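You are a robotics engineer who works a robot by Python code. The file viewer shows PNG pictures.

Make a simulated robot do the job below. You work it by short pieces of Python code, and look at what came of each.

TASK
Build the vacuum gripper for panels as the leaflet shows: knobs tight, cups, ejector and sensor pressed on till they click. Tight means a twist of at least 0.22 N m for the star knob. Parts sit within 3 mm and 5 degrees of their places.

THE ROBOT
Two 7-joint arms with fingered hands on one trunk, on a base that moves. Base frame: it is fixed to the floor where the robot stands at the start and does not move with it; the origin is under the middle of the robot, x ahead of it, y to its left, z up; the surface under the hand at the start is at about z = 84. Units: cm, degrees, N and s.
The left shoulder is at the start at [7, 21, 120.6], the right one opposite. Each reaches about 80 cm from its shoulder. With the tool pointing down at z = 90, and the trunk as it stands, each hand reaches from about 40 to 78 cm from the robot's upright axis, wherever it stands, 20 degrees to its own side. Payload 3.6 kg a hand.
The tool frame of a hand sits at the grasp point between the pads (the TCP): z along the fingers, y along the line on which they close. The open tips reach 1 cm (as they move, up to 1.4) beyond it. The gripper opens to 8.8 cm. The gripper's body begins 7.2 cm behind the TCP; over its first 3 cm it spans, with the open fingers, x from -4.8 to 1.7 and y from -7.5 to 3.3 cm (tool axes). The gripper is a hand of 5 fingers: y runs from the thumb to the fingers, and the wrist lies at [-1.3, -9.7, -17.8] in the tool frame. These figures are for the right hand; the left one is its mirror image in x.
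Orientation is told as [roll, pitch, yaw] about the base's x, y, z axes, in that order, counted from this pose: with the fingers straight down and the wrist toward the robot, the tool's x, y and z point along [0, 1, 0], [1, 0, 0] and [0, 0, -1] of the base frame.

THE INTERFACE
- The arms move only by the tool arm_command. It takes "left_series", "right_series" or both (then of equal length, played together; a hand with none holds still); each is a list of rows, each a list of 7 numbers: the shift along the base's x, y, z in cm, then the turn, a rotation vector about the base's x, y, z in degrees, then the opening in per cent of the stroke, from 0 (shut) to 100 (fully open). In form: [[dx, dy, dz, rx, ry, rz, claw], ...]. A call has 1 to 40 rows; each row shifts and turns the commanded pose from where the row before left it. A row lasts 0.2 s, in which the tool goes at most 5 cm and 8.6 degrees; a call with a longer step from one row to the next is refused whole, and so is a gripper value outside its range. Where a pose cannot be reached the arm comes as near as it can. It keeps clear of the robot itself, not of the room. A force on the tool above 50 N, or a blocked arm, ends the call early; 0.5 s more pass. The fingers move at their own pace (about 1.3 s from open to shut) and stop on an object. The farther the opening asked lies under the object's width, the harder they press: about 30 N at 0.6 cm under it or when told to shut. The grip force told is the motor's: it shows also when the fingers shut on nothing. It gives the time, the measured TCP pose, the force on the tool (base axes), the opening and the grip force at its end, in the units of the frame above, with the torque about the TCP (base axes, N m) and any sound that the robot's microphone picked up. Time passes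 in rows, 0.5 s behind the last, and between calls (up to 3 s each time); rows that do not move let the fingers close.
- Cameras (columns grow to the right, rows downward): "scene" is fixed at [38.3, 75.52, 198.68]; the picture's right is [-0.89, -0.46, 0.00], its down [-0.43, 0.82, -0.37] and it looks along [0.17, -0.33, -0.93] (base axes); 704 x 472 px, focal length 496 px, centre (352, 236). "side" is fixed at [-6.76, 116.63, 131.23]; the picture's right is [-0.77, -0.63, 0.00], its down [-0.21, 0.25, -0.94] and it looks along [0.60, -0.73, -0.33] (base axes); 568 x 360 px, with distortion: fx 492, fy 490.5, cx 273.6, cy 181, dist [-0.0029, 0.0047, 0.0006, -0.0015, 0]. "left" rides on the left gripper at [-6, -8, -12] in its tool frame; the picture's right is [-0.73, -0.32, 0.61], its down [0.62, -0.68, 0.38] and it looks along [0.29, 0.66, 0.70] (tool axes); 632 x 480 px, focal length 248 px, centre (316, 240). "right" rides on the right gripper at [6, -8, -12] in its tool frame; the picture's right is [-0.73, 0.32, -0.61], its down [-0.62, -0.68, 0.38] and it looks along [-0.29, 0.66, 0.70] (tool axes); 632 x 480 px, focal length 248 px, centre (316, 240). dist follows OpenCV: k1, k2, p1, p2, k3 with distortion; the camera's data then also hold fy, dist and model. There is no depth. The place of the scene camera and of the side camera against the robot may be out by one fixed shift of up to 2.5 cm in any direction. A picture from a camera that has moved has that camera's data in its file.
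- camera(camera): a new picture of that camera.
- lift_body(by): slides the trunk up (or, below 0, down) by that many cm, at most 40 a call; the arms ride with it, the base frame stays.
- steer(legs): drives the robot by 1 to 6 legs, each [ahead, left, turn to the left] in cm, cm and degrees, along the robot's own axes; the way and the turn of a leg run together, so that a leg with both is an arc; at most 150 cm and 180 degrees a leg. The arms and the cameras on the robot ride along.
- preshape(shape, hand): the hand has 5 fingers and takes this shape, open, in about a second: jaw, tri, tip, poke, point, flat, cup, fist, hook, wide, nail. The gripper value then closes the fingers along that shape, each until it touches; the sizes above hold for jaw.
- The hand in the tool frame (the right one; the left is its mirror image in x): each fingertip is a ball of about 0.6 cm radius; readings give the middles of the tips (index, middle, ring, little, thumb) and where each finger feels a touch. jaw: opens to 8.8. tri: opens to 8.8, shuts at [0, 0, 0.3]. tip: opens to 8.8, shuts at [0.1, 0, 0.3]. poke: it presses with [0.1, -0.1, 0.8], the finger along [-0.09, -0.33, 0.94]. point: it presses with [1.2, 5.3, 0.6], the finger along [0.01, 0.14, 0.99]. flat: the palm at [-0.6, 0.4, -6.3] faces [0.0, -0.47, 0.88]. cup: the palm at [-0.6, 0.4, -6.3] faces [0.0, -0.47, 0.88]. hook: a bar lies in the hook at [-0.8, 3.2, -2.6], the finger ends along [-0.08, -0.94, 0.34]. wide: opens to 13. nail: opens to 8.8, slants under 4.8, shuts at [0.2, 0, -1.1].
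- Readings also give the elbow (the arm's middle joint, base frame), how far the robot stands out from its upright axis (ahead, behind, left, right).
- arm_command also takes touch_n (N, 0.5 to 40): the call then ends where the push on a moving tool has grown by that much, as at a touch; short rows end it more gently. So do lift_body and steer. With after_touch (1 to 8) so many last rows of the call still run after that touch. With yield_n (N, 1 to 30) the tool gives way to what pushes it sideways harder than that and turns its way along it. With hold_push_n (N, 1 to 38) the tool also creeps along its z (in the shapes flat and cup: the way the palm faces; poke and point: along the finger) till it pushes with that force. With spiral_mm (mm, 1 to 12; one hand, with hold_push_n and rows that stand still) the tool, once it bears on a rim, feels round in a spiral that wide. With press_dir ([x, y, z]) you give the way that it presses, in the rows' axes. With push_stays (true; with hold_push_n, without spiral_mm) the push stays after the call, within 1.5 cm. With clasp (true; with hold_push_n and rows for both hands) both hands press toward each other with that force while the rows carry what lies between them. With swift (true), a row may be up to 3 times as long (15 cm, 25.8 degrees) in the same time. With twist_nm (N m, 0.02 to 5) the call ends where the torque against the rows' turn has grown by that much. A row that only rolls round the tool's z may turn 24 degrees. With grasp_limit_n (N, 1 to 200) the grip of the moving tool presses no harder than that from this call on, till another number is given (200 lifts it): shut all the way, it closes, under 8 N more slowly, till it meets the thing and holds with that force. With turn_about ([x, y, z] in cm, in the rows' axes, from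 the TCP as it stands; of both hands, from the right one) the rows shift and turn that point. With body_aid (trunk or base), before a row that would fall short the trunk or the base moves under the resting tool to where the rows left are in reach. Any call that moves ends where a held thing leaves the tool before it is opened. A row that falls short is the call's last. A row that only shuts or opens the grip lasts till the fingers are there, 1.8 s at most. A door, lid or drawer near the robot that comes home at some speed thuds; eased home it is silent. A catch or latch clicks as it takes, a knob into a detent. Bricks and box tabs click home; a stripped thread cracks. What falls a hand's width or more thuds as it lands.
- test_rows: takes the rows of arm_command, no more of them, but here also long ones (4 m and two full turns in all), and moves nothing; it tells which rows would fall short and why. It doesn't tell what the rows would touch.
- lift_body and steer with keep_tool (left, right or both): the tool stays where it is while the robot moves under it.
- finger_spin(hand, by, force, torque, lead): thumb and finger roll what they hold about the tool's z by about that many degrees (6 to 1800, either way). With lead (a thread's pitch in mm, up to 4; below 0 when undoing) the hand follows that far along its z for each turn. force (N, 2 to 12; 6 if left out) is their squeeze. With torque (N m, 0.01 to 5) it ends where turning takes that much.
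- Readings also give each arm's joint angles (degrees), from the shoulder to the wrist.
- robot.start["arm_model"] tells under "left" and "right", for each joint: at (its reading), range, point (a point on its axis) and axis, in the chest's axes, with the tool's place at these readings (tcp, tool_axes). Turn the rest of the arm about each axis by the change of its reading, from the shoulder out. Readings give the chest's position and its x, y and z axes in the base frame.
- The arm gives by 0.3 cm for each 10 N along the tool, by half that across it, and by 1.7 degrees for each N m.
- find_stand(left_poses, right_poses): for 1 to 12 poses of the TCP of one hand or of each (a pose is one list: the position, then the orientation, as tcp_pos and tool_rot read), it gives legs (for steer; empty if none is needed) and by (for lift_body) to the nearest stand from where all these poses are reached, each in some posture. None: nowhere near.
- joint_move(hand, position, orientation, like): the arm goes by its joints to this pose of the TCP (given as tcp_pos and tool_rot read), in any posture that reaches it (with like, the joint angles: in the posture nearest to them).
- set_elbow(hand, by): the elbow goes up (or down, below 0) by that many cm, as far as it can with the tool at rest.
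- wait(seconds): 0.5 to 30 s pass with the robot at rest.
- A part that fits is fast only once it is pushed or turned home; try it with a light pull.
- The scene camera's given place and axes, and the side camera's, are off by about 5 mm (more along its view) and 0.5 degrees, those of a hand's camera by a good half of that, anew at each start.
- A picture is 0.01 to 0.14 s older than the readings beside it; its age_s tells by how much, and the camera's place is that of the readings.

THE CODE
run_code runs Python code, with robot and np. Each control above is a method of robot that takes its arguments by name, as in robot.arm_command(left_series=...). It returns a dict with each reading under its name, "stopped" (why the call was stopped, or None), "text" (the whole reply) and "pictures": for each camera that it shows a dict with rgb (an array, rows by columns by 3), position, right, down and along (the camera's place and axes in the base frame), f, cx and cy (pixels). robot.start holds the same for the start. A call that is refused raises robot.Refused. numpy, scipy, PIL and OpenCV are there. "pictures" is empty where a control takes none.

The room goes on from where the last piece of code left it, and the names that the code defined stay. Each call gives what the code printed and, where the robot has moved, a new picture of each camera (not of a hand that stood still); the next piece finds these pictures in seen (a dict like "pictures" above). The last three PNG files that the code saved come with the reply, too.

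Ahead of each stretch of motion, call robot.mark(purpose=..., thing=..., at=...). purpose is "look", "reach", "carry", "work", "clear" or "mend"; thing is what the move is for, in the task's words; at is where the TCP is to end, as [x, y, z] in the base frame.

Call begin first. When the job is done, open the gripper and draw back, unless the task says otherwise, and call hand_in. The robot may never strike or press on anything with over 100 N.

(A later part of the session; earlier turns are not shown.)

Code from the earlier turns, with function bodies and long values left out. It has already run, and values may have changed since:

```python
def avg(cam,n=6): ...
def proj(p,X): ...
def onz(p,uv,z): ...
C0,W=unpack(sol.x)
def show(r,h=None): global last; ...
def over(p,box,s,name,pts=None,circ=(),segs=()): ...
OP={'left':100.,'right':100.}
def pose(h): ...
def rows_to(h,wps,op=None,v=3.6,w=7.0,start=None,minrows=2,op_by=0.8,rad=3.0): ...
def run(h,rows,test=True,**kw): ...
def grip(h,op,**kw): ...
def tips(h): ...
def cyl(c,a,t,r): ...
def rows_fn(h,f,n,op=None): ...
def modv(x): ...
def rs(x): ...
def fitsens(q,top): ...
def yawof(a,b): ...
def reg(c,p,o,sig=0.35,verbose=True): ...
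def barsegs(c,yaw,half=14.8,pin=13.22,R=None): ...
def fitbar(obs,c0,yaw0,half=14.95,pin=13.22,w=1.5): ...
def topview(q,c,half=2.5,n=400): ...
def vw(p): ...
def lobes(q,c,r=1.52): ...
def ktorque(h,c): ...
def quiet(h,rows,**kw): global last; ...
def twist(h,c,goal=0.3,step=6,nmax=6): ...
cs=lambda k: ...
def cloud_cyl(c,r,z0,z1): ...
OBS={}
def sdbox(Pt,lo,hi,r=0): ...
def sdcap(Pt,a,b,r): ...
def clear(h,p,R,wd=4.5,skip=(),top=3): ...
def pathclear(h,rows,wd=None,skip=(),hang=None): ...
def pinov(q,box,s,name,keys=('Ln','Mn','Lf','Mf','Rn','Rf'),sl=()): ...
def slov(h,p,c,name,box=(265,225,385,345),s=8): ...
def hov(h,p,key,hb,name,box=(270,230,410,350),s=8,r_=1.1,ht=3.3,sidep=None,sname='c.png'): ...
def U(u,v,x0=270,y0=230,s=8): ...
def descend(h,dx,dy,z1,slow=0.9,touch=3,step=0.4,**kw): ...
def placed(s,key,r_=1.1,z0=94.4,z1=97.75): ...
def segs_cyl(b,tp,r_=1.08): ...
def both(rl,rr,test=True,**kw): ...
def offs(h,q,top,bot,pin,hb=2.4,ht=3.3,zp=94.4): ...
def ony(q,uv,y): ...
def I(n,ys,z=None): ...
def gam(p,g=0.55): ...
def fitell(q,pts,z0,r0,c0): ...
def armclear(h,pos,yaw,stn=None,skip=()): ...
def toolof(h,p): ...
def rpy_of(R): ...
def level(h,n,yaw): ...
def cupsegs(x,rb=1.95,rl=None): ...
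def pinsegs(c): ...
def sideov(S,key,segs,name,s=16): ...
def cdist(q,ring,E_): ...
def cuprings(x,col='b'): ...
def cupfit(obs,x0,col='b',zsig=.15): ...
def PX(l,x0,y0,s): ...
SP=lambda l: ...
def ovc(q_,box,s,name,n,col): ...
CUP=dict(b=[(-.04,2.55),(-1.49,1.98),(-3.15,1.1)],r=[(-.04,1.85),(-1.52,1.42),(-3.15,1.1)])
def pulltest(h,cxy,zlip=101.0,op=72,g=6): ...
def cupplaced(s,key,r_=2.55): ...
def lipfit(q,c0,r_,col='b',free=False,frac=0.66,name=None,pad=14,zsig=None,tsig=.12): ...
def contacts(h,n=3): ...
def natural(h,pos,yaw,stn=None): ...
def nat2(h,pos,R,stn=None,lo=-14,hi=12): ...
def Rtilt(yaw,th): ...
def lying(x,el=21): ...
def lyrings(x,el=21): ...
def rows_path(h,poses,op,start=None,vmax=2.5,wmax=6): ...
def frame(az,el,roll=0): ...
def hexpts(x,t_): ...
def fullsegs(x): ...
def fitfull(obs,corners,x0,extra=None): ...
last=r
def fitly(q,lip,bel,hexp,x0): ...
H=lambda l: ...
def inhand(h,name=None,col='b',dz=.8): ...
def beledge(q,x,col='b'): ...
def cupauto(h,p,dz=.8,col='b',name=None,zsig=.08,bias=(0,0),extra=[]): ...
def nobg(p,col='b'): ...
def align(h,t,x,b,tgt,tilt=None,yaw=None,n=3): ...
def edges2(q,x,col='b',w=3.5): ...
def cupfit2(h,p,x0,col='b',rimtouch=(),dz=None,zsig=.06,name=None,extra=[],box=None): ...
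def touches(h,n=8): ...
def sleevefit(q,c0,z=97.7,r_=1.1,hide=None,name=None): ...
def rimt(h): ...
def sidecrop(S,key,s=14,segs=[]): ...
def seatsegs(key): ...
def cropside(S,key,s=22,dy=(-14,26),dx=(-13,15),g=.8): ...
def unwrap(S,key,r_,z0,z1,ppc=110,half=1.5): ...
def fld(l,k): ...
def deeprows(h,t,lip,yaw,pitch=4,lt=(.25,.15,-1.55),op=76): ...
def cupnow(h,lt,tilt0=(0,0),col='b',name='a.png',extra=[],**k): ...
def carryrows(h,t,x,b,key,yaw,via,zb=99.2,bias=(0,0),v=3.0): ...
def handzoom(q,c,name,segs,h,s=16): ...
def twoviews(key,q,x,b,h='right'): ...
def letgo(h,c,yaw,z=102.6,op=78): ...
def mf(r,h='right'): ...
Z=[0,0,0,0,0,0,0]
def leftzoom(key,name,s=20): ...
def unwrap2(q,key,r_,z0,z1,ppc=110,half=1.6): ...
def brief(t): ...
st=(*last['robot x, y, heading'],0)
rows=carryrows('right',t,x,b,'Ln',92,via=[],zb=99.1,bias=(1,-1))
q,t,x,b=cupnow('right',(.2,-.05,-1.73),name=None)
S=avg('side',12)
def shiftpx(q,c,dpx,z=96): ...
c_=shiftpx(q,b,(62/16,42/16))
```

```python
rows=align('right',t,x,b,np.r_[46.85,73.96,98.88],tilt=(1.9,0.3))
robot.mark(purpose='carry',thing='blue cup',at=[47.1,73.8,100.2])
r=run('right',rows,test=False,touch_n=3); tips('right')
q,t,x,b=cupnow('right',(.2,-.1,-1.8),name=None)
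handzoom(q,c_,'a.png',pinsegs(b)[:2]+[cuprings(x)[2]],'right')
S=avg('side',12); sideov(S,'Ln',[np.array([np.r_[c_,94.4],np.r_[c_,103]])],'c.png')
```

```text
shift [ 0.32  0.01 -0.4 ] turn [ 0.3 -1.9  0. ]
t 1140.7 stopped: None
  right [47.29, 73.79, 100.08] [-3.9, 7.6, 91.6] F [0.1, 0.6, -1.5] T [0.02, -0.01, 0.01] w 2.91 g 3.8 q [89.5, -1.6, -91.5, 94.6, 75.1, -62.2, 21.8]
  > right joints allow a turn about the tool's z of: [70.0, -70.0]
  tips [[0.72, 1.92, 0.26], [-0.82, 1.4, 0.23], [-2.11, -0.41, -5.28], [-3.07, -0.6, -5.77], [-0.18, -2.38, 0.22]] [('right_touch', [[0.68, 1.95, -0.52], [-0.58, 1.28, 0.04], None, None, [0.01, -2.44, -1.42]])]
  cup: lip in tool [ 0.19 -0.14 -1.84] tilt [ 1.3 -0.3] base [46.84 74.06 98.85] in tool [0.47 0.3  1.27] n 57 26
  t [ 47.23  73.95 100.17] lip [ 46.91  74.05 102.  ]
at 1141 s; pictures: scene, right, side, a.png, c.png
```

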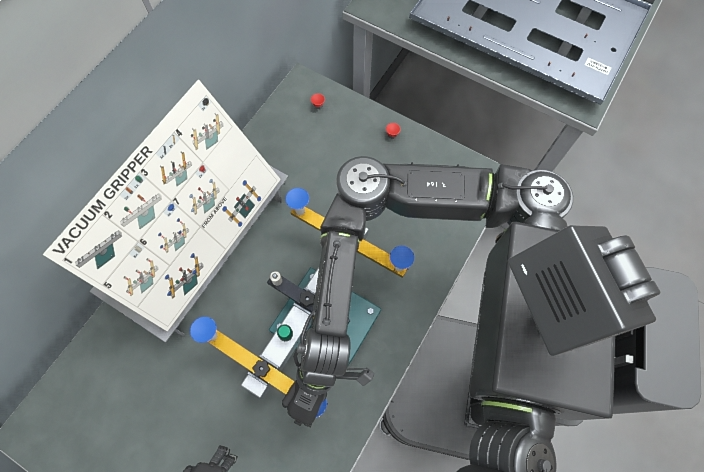

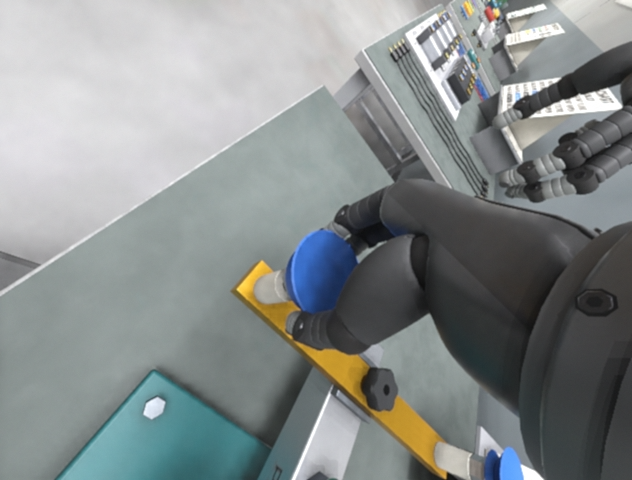

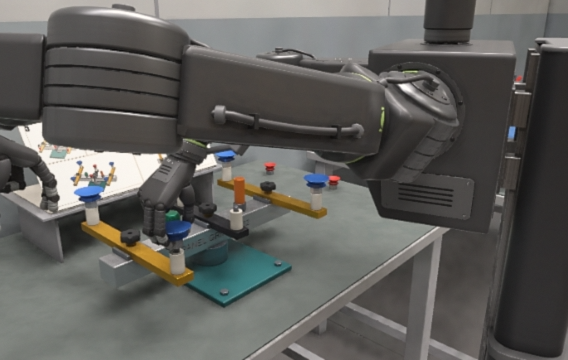

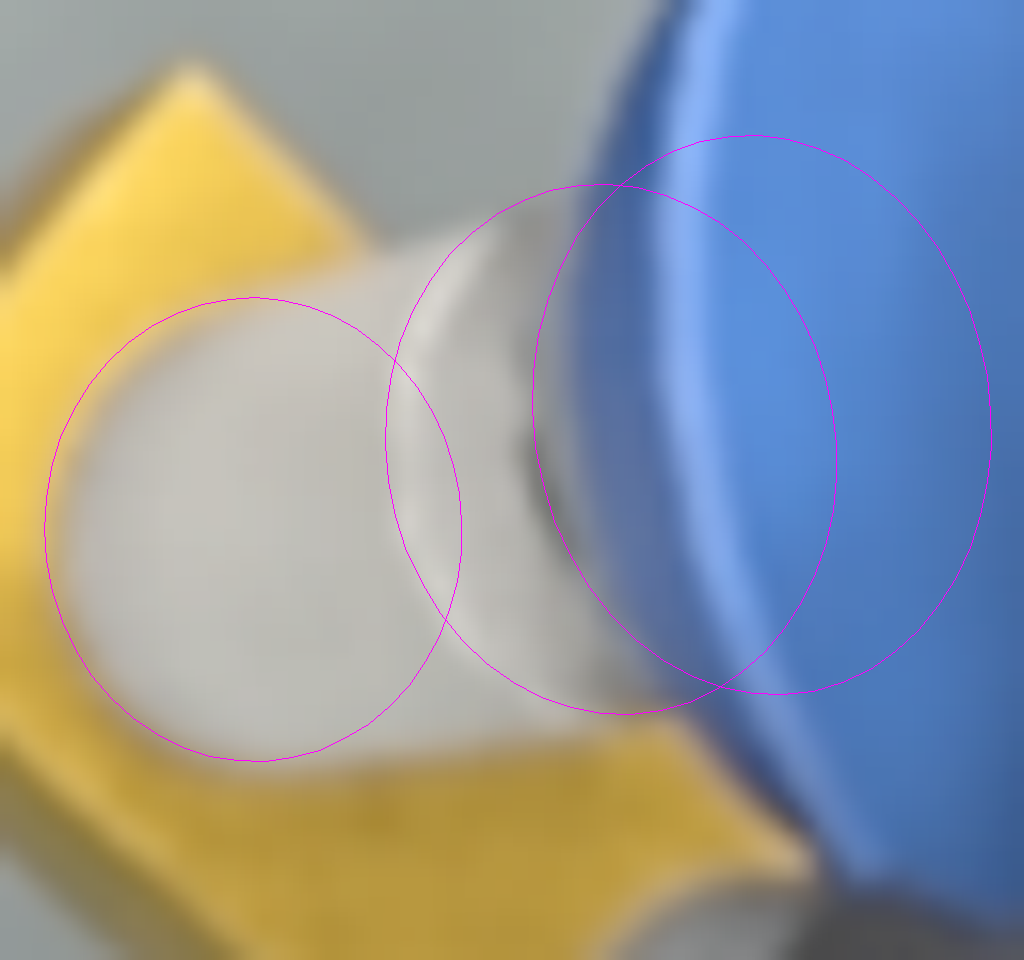

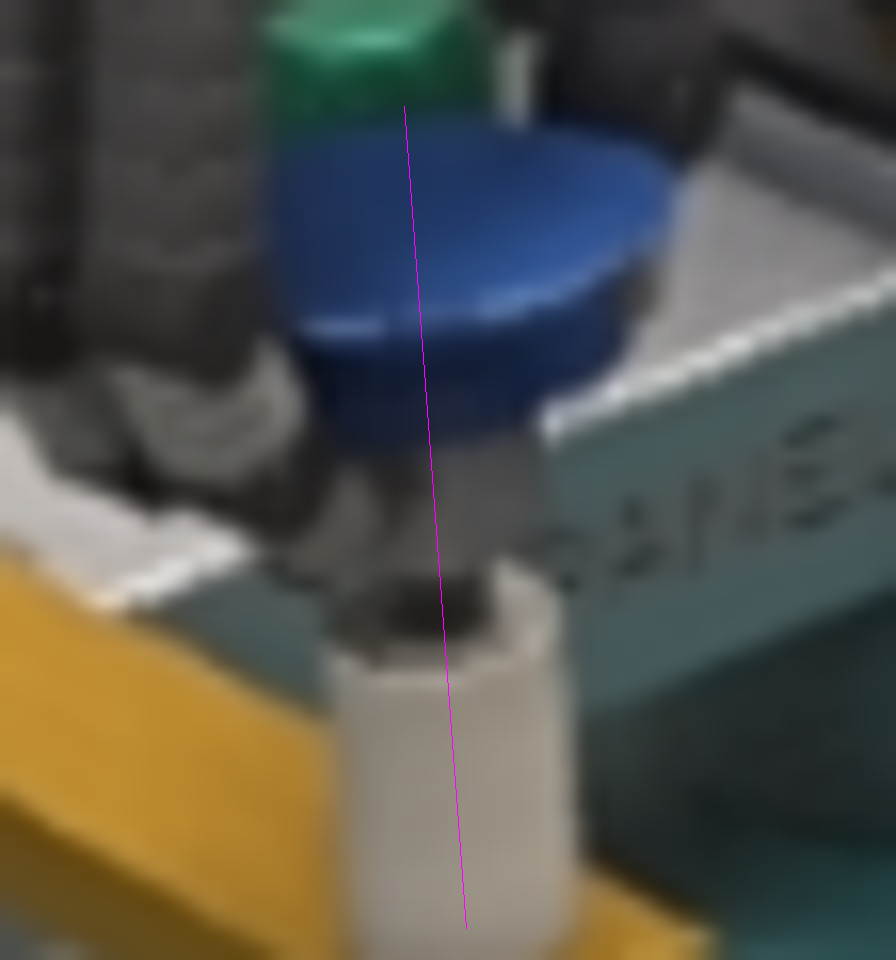

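```python
rows=align('right',t,x,b,b+[.06,-.02,-.1],tilt=(1.0,0),n=2)+[[0,0,-.125,0,0,0,0]]*5
robot.mark(purpose='carry',thing='blue cup',at=[47.3,73.8,99.4])
r=run('right',rows,test=False,touch_n=3); tips('right')
q,t,x,b=cupnow('right',(.2,-.1,-1.8),name=None)
handzoom(q,c_,'a.png',pinsegs(b)[:2]+[cuprings(x)[2]],'right')
S=avg('side',12); sideov(S,'Ln',[np.array([np.r_[c_,94.4],np.r_[c_,103]])],'c.png')
```

```text
shift [ 0.04 -0.02 -0.09] turn [ 0. -1.  0.]
t 1142.6 stopped: None
  right [47.27, 73.8, 99.49] [-5.2, 7.8, 91.6] F [-0.4, -0.7, -0.2] T [0.0, -0.03, 0.0] w 2.91 g 4.6 q [89.2, -1.8, -92.5, 95.0, 73.2, -62.0, 22.6]
  > right joints allow a turn about the tool's z of: [70.0, -70.0]
  tips [[0.72, 1.92, 0.26], [-0.82, 1.4, 0.23], [-2.11, -0.41, -5.28], [-3.07, -0.6, -5.77], [-0.18, -2.38, 0.22]] [('right_touch', [[0.73, 1.94, -0.53], [-0.49, 1.17, 0.18], None, None, [0.01, -2.52, -1.35]])]
  cup: lip in tool [ 0.18 -0.13 -1.83] tilt [ 1.2 -0.3] base [46.84 73.85 98.01] in tool [0.52 0.32 1.27] n 55 27
  t [47.25 73.72 99.36] lip [ 46.9   73.83 101.16]
at 1143 s; pictures: scene, right, side, a.png, c.png
```

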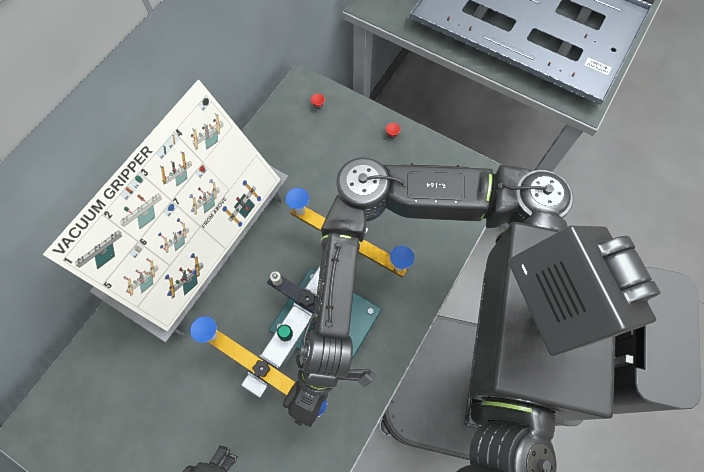

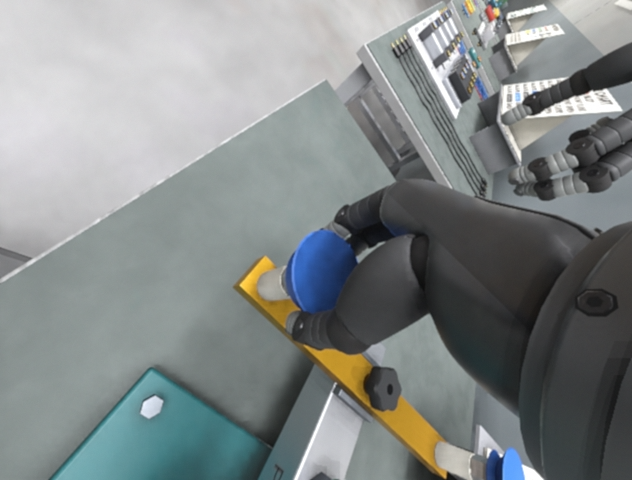

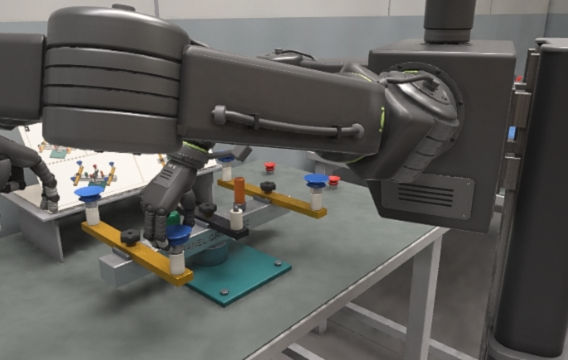

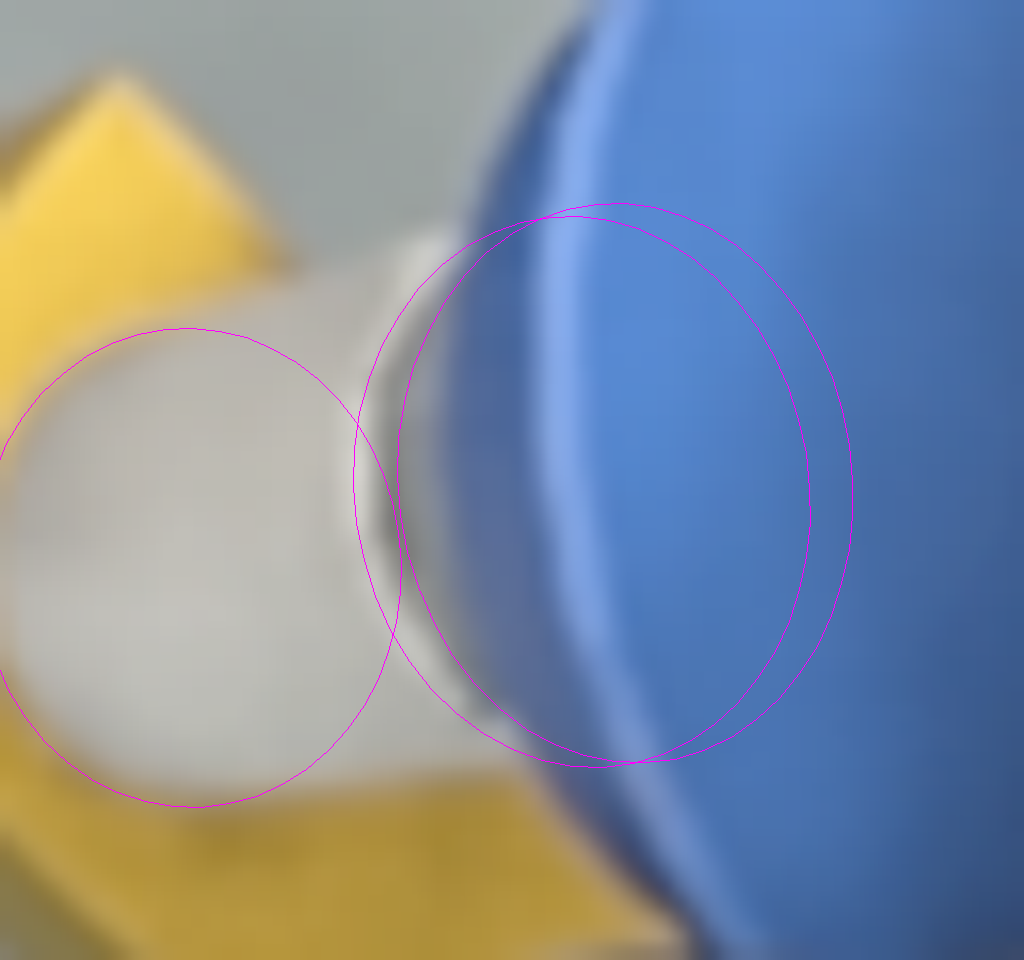

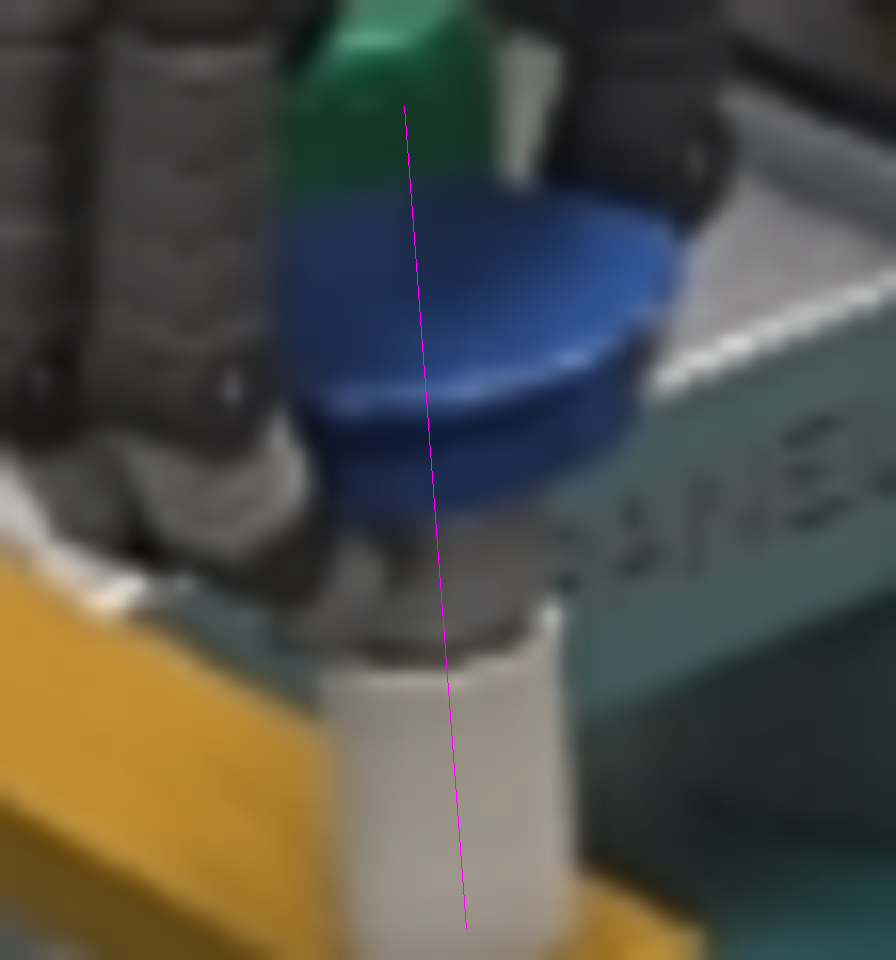

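```python
r=letgo('right',[46.85,73.93],92)
S=avg('side',16); sideov(S,'Ln',[],'b.png')
Lq=leftzoom('Ln','c.png')
```

```text
t 1146.1 stopped: None
  right [47.28, 73.81, 99.49] [-5.2, 7.8, 91.6] F [-0.3, -0.5, -0.2] T [0.0, -0.01, -0.01] w 6.57 g 0.1 q [89.2, -1.8, -92.5, 95.0, 73.2, -62.0, 22.6]
  > right joints allow a turn about the tool's z of: [70.0, -70.0]
t 1148.1 stopped: None
  right [46.84, 73.78, 102.52] [-0.1, 0.0, 91.8] F [0.1, 0.2, -0.2] T [0.0, 0.0, 0.03] w 6.57 g 0.0 q [87.7, 3.1, -87.6, 99.1, 74.4, -57.8, 22.7]
  > right joints allow a turn about the tool's z of: [80.0, -70.0]
at 1148 s; pictures: scene, right, side, b.png, c.png
```

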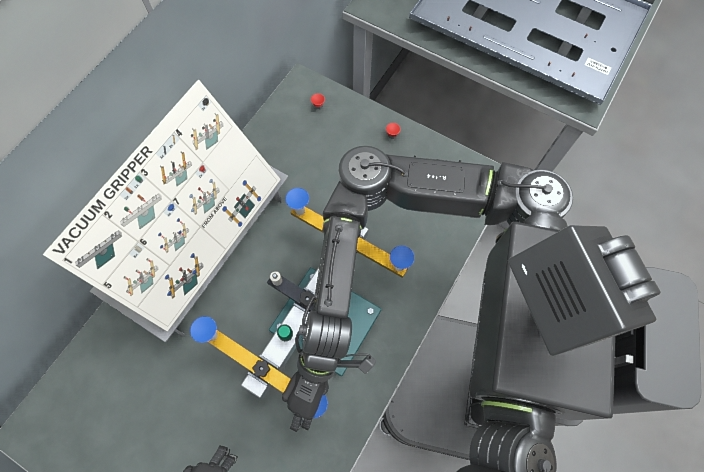

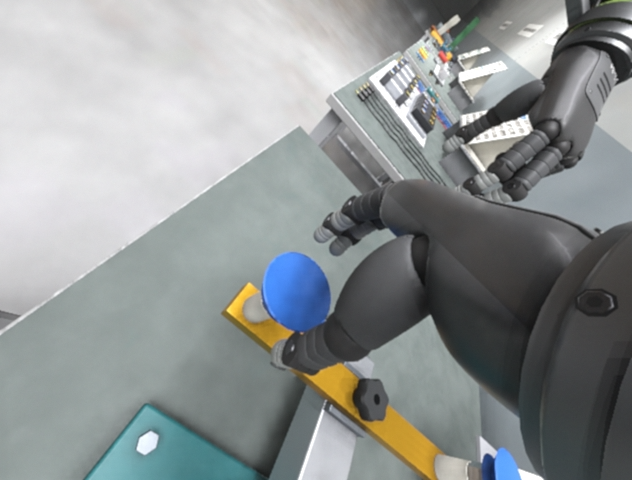

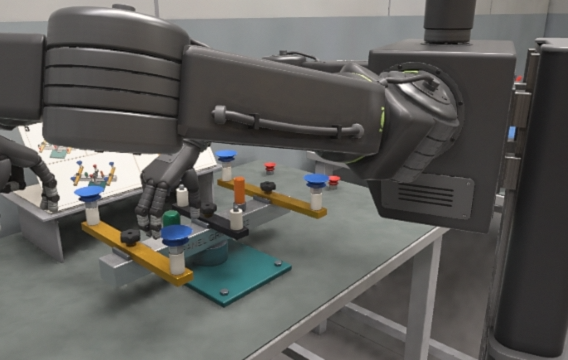

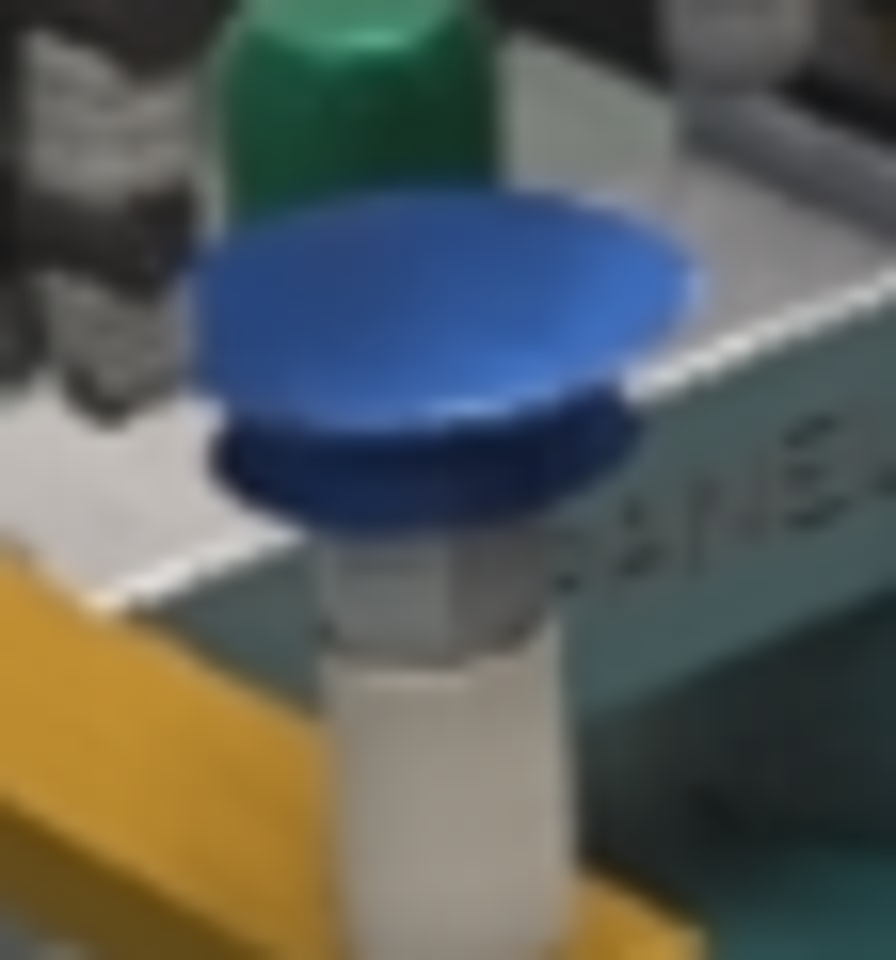

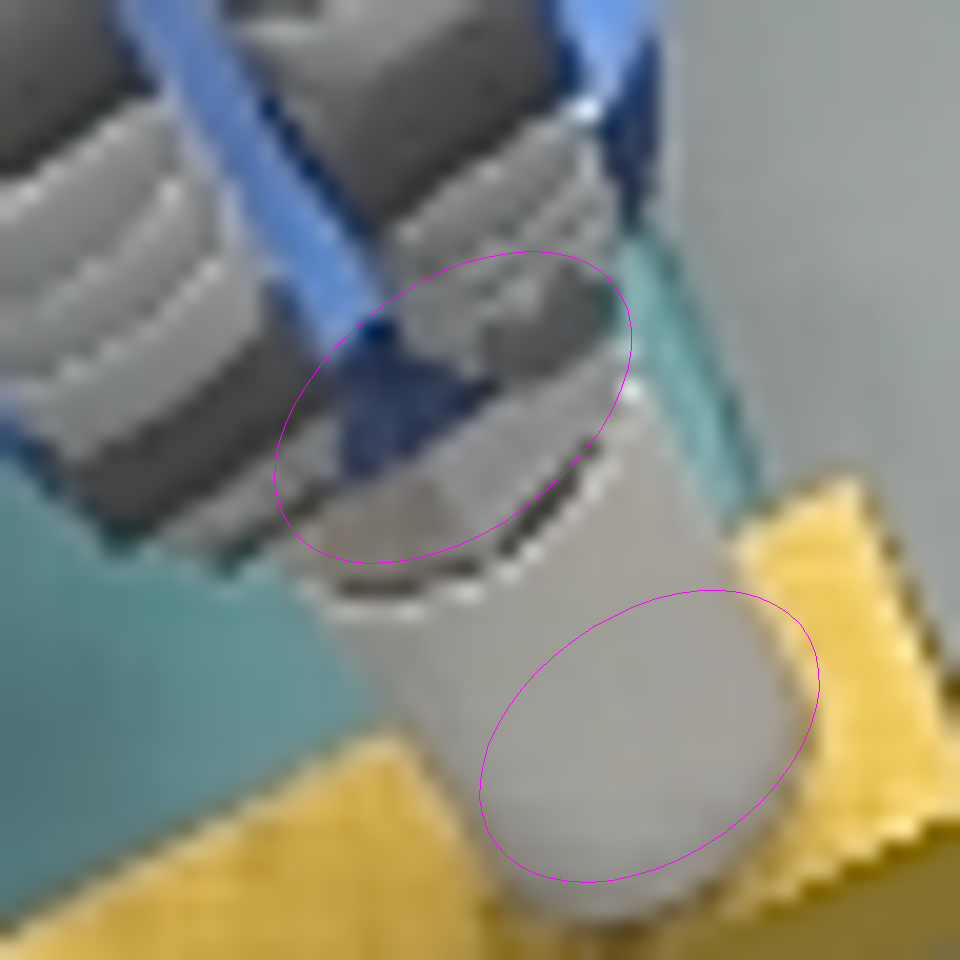

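```python
robot.mark(purpose='work',thing='blue cup',at=[46.85,73.93,101.7])
r=grip('right',0,grasp_limit_n=12)
rows=[[0,.04,-.25,0,0,0,0],[0,.03,-.25,0,0,0,0]]+[[0,0,-.12,0,0,0,0]]*14
r=run('right',rows,test=False,touch_n=14)
```

```text
t 1151.3 stopped: None
  right [46.84, 73.8, 102.54] [-0.1, 0.0, 91.8] F [-0.7, 0.4, -0.2] T [0.0, 0.02, 0.0] w 0.03 g 12.0 q [87.8, 3.1, -87.6, 99.1, 74.4, -57.8, 22.7]
  > right joints allow a turn about the tool's z of: [80.0, -70.0]
t 1154.0 stopped: stopped in row 11 (right hand): the force on the tool changed by as much as was asked; the commanded pose now lies on the row's line, as far along as the tool got
  right [46.79, 74.01, 101.89] [0.1, -0.2, 92.0] F [-0.5, -0.7, 2.6] T [-0.01, 0.01, 0.03] w 0.03 g 12.0 q [86.8, 3.0, -88.0, 98.9, 73.4, -57.1, 22.8]
  > right joints allow a turn about the tool's z of: [80.0, -80.0]
  > heard: snap
  > stopped in row 11 (right hand): the force on the tool changed by as much as was asked; the commanded pose now lies on the row's line, as far along as the tool got
at 1154 s; pictures: scene, right, side
```

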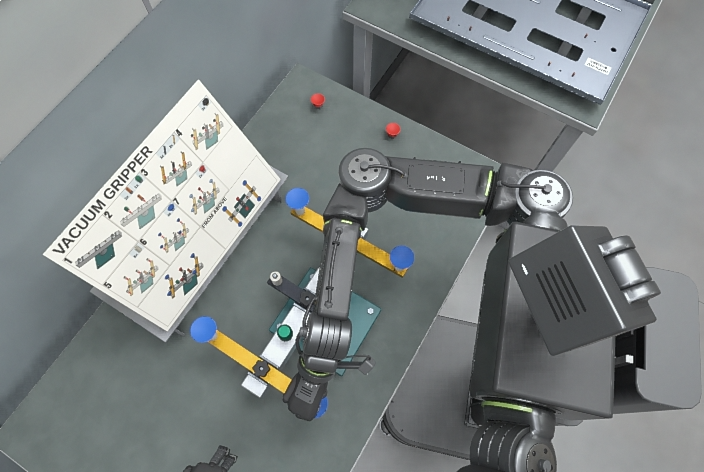

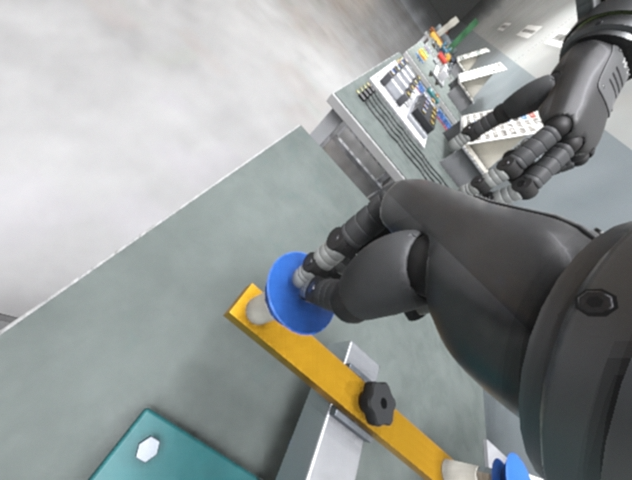

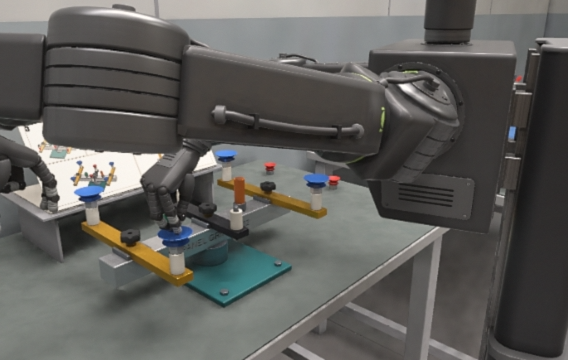

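```python
robot.mark(purpose='work',thing='blue cup',at=[46.85,73.95,100.4])
r=pulltest('right',[46.85,73.95],zlip=100.95,op=74)
```

```text
t 1157.3 stopped: None
  right [46.91, 73.87, 100.37] [0.0, -0.2, 92.0] F [0.6, 0.0, 0.0] T [0.01, 0.01, 0.02] w 6.52 g 0.1 q [85.2, 3.4, -89.2, 99.0, 71.6, -56.2, 22.7]
  > right joints allow a turn about the tool's z of: [80.0, -80.0]
t 1159.9 stopped: None
  right [46.97, 73.9, 100.24] [0.0, -0.2, 92.0] F [1.0, 1.1, 0.3] T [0.02, -0.03, 0.02] w 3.9 g 6.0 q [85.1, 3.4, -89.2, 99.1, 71.5, -56.1, 22.8]
  > right joints allow a turn about the tool's z of: [80.0, -80.0]
  tips [[0.77, 2.57, 0.26], [-0.72, 2.51, 0.28], [-2.11, -0.57, -5.38], [-3.1, -0.7, -5.86], [-0.02, -2.67, 0.19]] [('right_touch', [[0.69, 2.33, -0.1], [-0.6, 2.08, 0.15], None, None, [0.16, -2.33, -0.5]])]
t 1161.3 stopped: stopped in row 4 (right hand): the force on the tool changed by as much as was asked; the commanded pose now lies on the row's line, as far along as the tool got
  right [46.95, 73.9, 100.25] [0.0, -0.4, 91.9] F [0.6, 1.1, -0.2] T [0.04, 0.03, -0.02] w 3.92 g 6.3 q [85.0, 3.4, -89.2, 99.2, 71.3, -56.1, 22.9]
  > right joints allow a turn about the tool's z of: [80.0, -80.0]
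  > stopped in row 4 (right hand): the force on the tool changed by as much as was asked; the commanded pose now lies on the row's line, as far along as the tool got
rose 0.01
  tips [[0.77, 2.57, 0.26], [-0.66, 2.48, 0.42], [-2.06, -0.42, -5.56], [-3.04, -0.36, -5.81], [-0.02, -2.67, 0.19]] [('right_touch', [[0.58, 2.31, -0.06], [-0.61, 2.05, 0.22], None, None, [-0.01, -2.38, -0.51]])]
at 1161 s; pictures: scene, right, side
```

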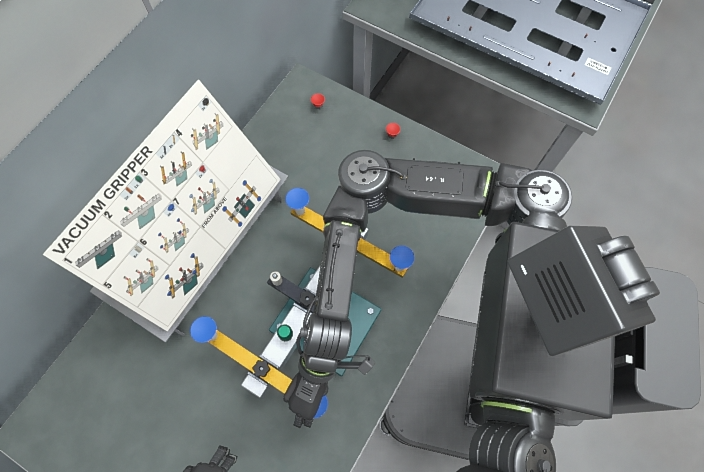

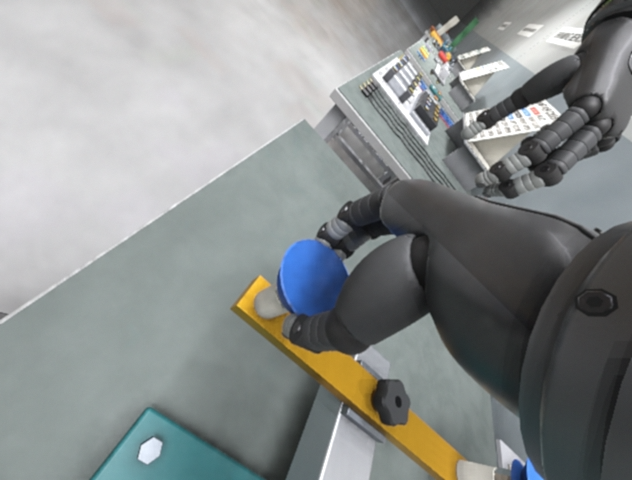

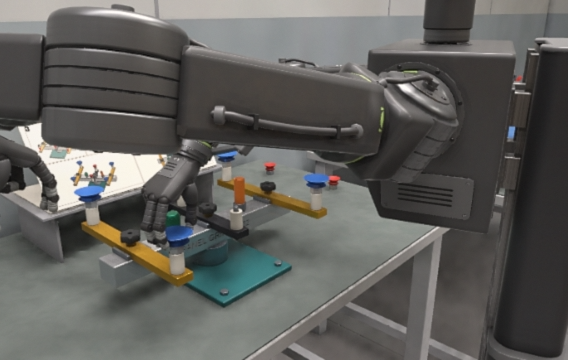

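```python
cupplaced('b2','Ln')
print([k for k in OBS])
p=pose('right')[0]
op_rows=[[0,0,0,0,0,0,o] for o in (50,64,76,76)]
OP['right']=76
mv=rows_to('right',[(p[0],p[1],106.5,92),(66,38,107,50),(78,12,100,[0,2,12]),(85.6,4.2,94,[0,2,2]),(85.8,4.3,89.6,[0,2,2])],op=76,rad=5,v=4.4)
n=len(mv)
for i,r_ in enumerate(mv): r_[6]=76 if i<6 else max(62,76-(i-5)*2)
rows=op_rows+mv
print(len(rows),pathclear('right',rows,wd=6.0,skip=('Ln',)))
print(robot.test_rows(right_series=rows)['text'])
```

```text
['barL', 'Lf', 'Ln', 'knobL', 'barM', 'Mf', 'Mn', 'knobM', 'barR', 'Rf', 'Rn', 'knobR', 'beam', 'ej', 'se', 'leaflet', 'wall', 'r1', 'r2']
28 [(2.0, 'r1'), (3.7, 'Rf'), (5.0, 'barL'), (5.7, 'ej')]
every row is in reach
right fingertips at the last pose, as now bent (base frame): [[88.3, 5.1, 89.2], [88.3, 3.7, 89.1], [85.7, 2.2, 95.1], [85.7, 1.2, 95.5], [83.2, 4.2, 89.5]]
at 1161 s; pictures: scene, side
```

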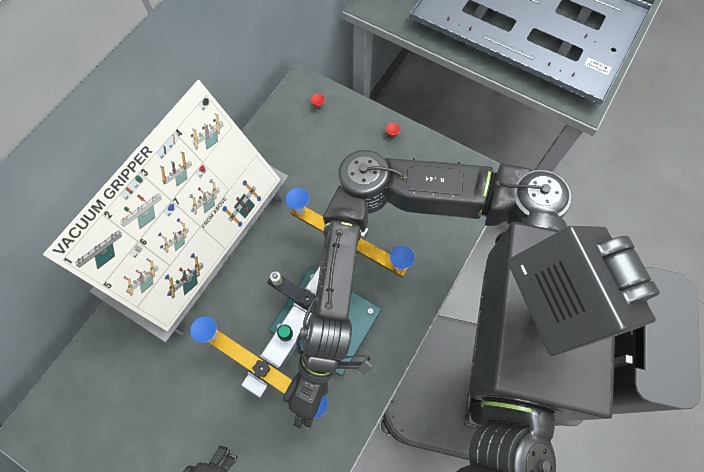

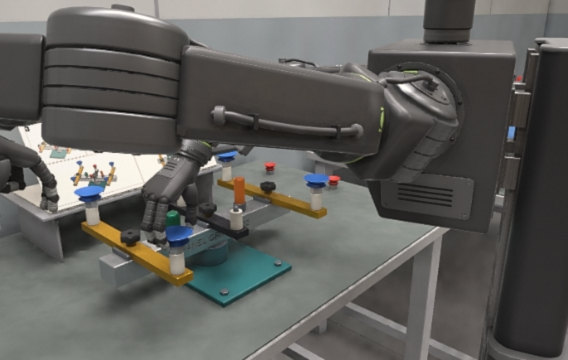

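```python
robot.mark(purpose='reach',thing='red cup',at=[85.8,4.3,89.6])
r=run('right',rows,test=False)
t,R_=pose('right')
q,t,x,b=cupnow('right',R_.T@(np.array([85.8,4.3,87.15])-t),col='r',dz=87.15-t[2],zsig=.05)
```

```text
t 1169.2 stopped: None
  right [85.83, 4.3, 89.6] [0.0, 2.0, 2.3] F [-0.1, -0.5, -0.8] T [-0.04, -0.03, 0.01] w 5.47 g 0.0 q [70.3, 63.0, -83.5, 48.7, 92.7, -40.8, -3.2]
  > right joints allow a turn about the tool's z of: [80.0, -20.0]
  cup: lip in tool [ 0.21 -0.08  2.15] tilt [-0.9  0.9] base [85.76  4.41 84.28] in tool [0.15 0.09 5.3 ] n 91 25
  t [85.87  4.25 89.58] lip [85.71  4.46 87.43]
at 1169 s; pictures: scene, right, side, a.png
```

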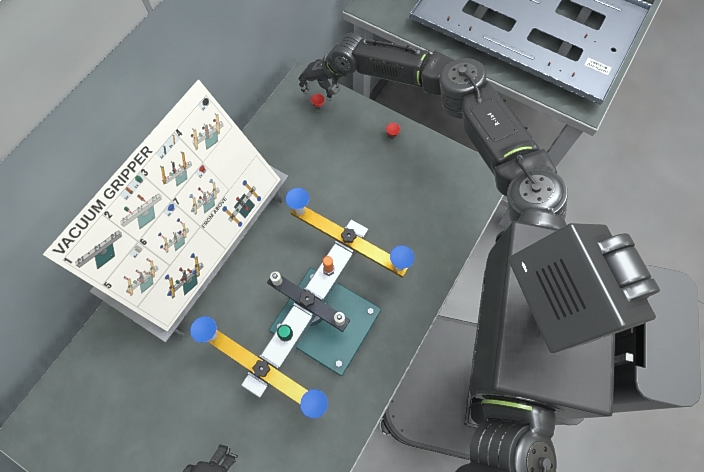

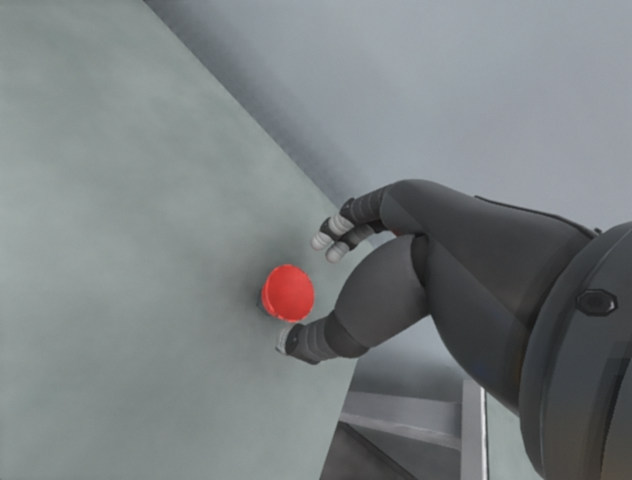

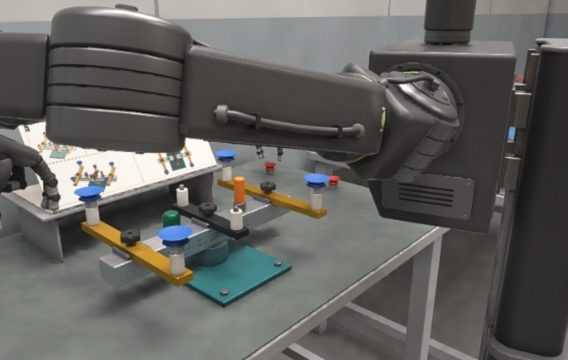

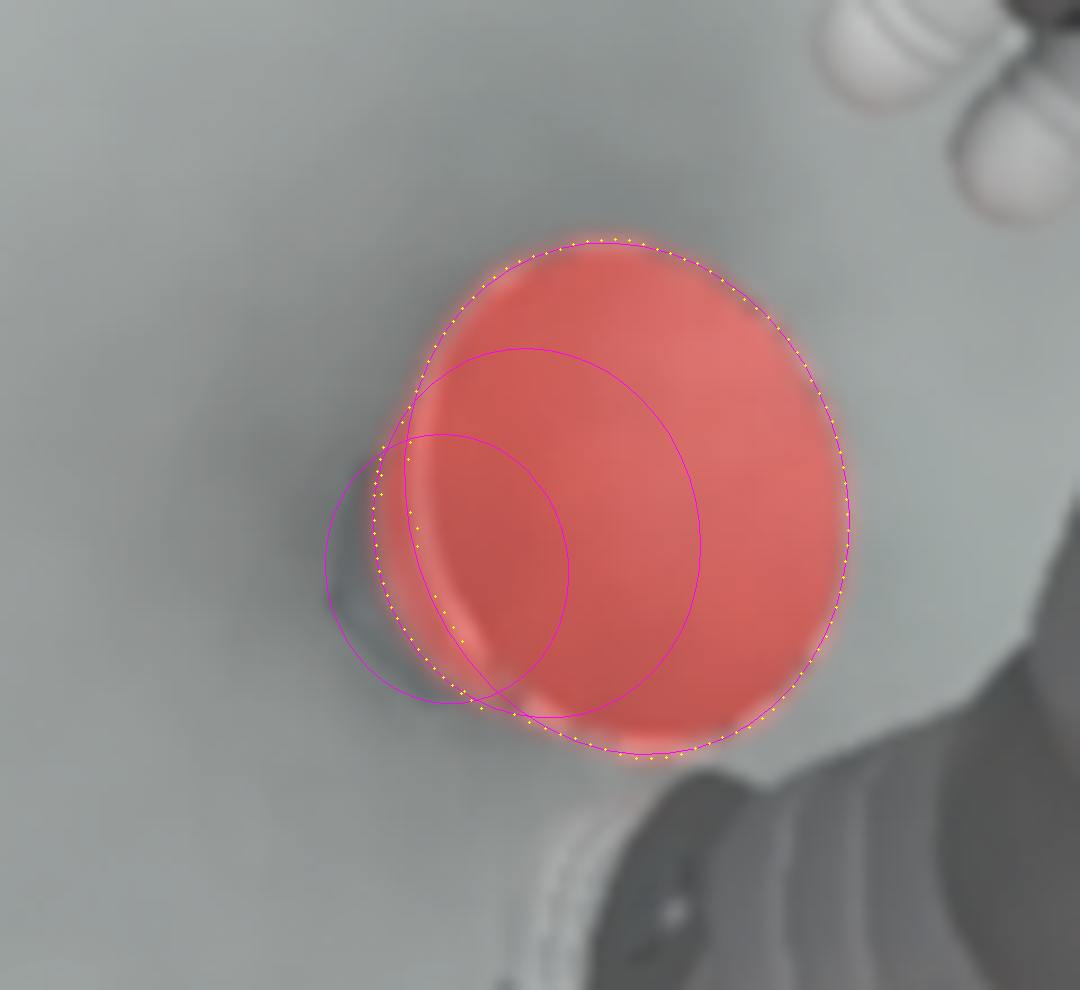

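```python
CUP['r']=[(-0.04,1.888),(-1.5,1.46),(-3.15,1.1)]
q,t,x,b=cupnow('right',R_.T@(np.array([85.8,4.3,87.15])-t),col='r',dz=87.15-t[2],zsig=.03,name=None)
lip=np.r_[(x[:2]+b[:2])/2,87.15]; print(lip)
rows=deeprows('right',t,lip,2,pitch=2,lt=(.05,.05,-1.68),op=62)
robot.mark(purpose='reach',thing='red cup',at=[85.8,4.3,85.5])
r=run('right',rows,touch_n=4)
if not r['stopped']:
    r=run('right',[Z]*3,test=False,grasp_limit_n=6); tips('right')
    q,t,x,b=cupnow('right',(.05,.05,-1.7),col='r')
```

```text
cup: lip in tool [0.11 0.07 2.41] tilt [-0.8  0.6] base [85.89  4.33 84.02] in tool [0.06 0.23 5.55] n 91 24
  t [85.87  4.25 89.58] lip [85.85  4.36 87.17]
[85.87  4.34 87.15]
  target [85.76  4.29 85.47]
t 1171.4 stopped: None
  right [85.71, 4.31, 85.47] [0.1, 2.2, 1.8] F [-0.6, 0.3, 0.2] T [0.0, -0.03, -0.02] w 5.47 g 0.0 q [65.0, 59.3, -81.8, 43.1, 95.4, -36.7, -6.6]
  > right joints allow a turn about the tool's z of: [0.0, 0.0]
t 1173.9 stopped: None
  right [85.71, 4.31, 85.45] [0.0, 2.2, 1.8] F [0.0, 0.3, 0.5] T [0.01, 0.0, 0.03] w 1.58 g 5.7 q [64.9, 59.3, -81.8, 43.1, 95.4, -36.7, -6.6]
  > right joints allow a turn about the tool's z of: [0.0, 0.0]
  tips [[0.7, 1.33, 0.3], [-0.72, 1.16, 0.29], [-2.13, -0.56, -5.01], [-2.96, -0.67, -5.54], [-0.02, -1.68, 0.33]] [('right_touch', [[0.67, 0.89, 0.15], [-0.46, 0.89, 0.17], None, None, [0.11, -1.36, 0.34]])]
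  cup: lip in tool [-0.35  0.74 -0.8 ] tilt [ 0.3 -1. ] base [86.53  4.13 83.1 ] in tool [-0.32  0.85  2.35] n 55 40
  t [85.76  4.41 85.48] lip [86.54  4.07 86.25]
at 1174 s; pictures: scene, right, side, a.png
```

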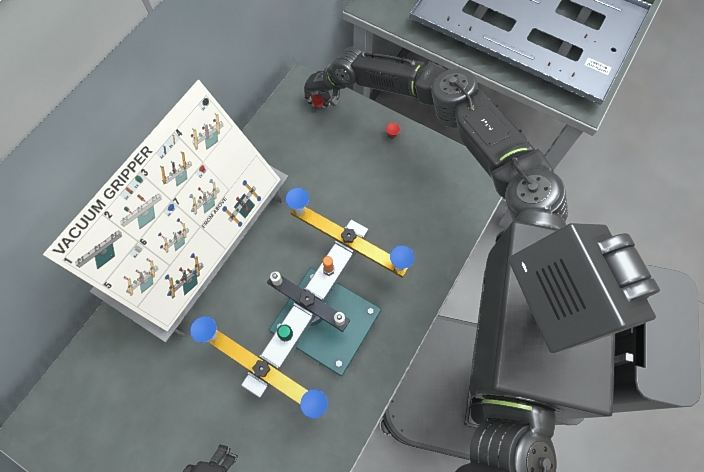

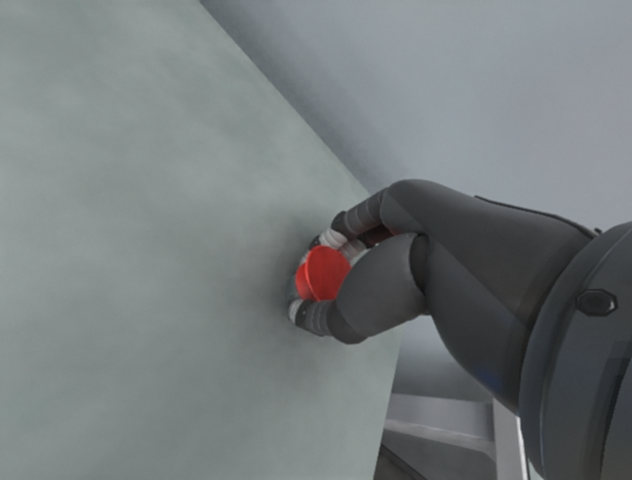

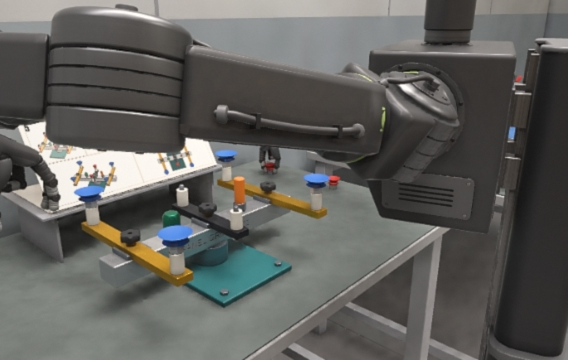

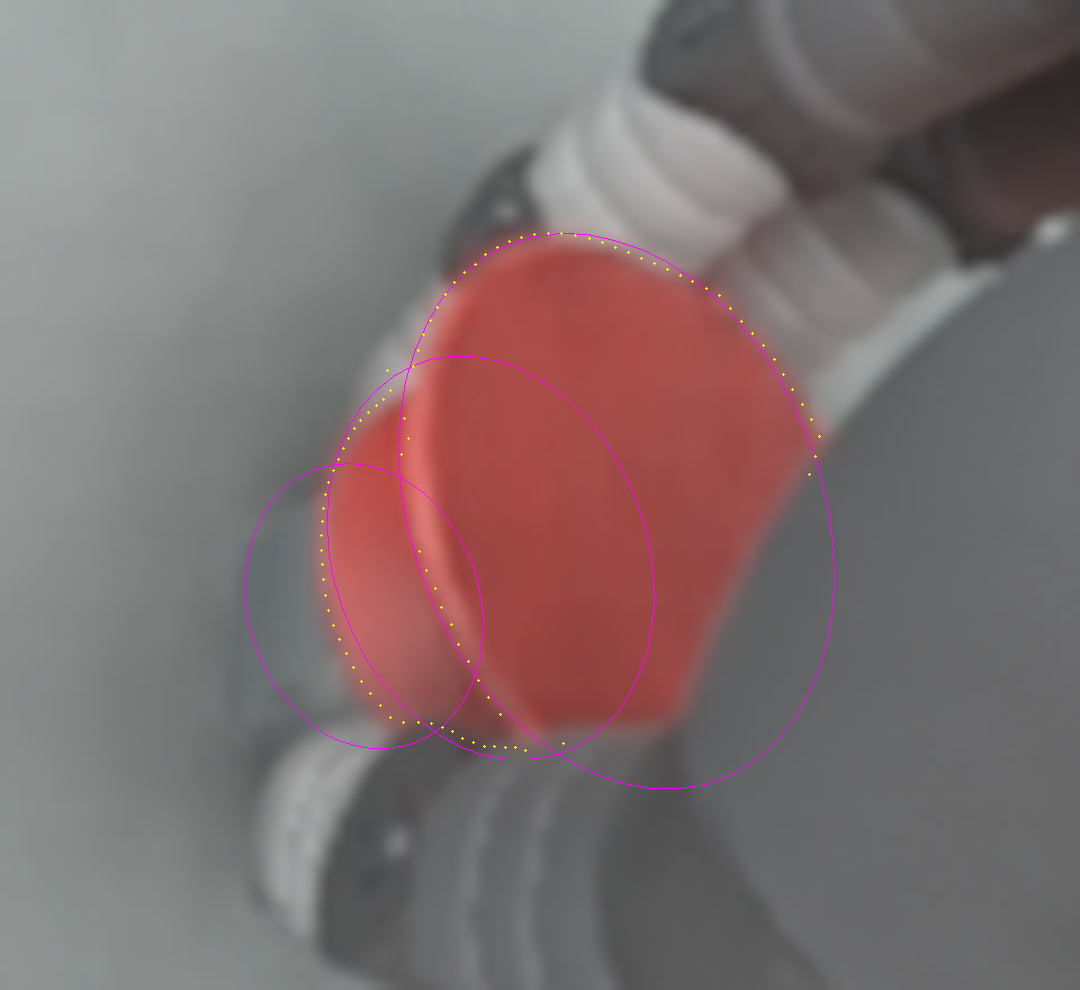

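```python
robot.mark(purpose='carry',thing='red cup',at=[85.7,4.3,86.8])
r=run('right',[[0,0,dz_,0,0,0,0] for dz_ in (.2,.4,.45,.25)],test=False); tips('right')
q,t,x,b=cupnow('right',(.1,-.1,-1.75),col='r',dz=1.75,zsig=.01)
S=avg('side',16); qs_=dict(C0['side']); qs_['rgb']=S['rgb']; u=np.ravel(proj(qs_,x[:3])).astype(int); over(qs_,(u[0]-18,u[1]-18,u[0]+18,u[1]+20),24,'b.png',segs=cuprings(x,'r'))
```

```text
t 1175.1 stopped: None
  right [85.69, 4.38, 86.72] [0.0, 2.2, 1.9] F [-0.2, 0.1, 0.5] T [-0.01, 0.0, 0.02] w 1.49 g 6.7 q [66.4, 60.9, -82.1, 45.7, 93.6, -38.0, -4.5]
  > right joints allow a turn about the tool's z of: [80.0, -10.0]
  tips [[0.68, 1.28, 0.39], [-0.72, 1.16, 0.29], [-2.14, -0.43, -5.54], [-3.08, -0.48, -5.97], [-0.02, -1.68, 0.33]] [('right_touch', [[0.58, 0.85, 0.24], [-0.46, 0.93, 0.16], None, None, [0.08, -1.32, 0.14]])]
  cup: lip in tool [ 0.02 -0.05 -1.75] tilt [5.9 1. ] base [85.48  4.35 85.33] in tool [-0.04 -0.25  1.39] n 44 28
  t [85.78  4.39 86.71] lip [85.8   4.4  88.46]
at 1175 s; pictures: scene, right, side, a.png, b.png
```

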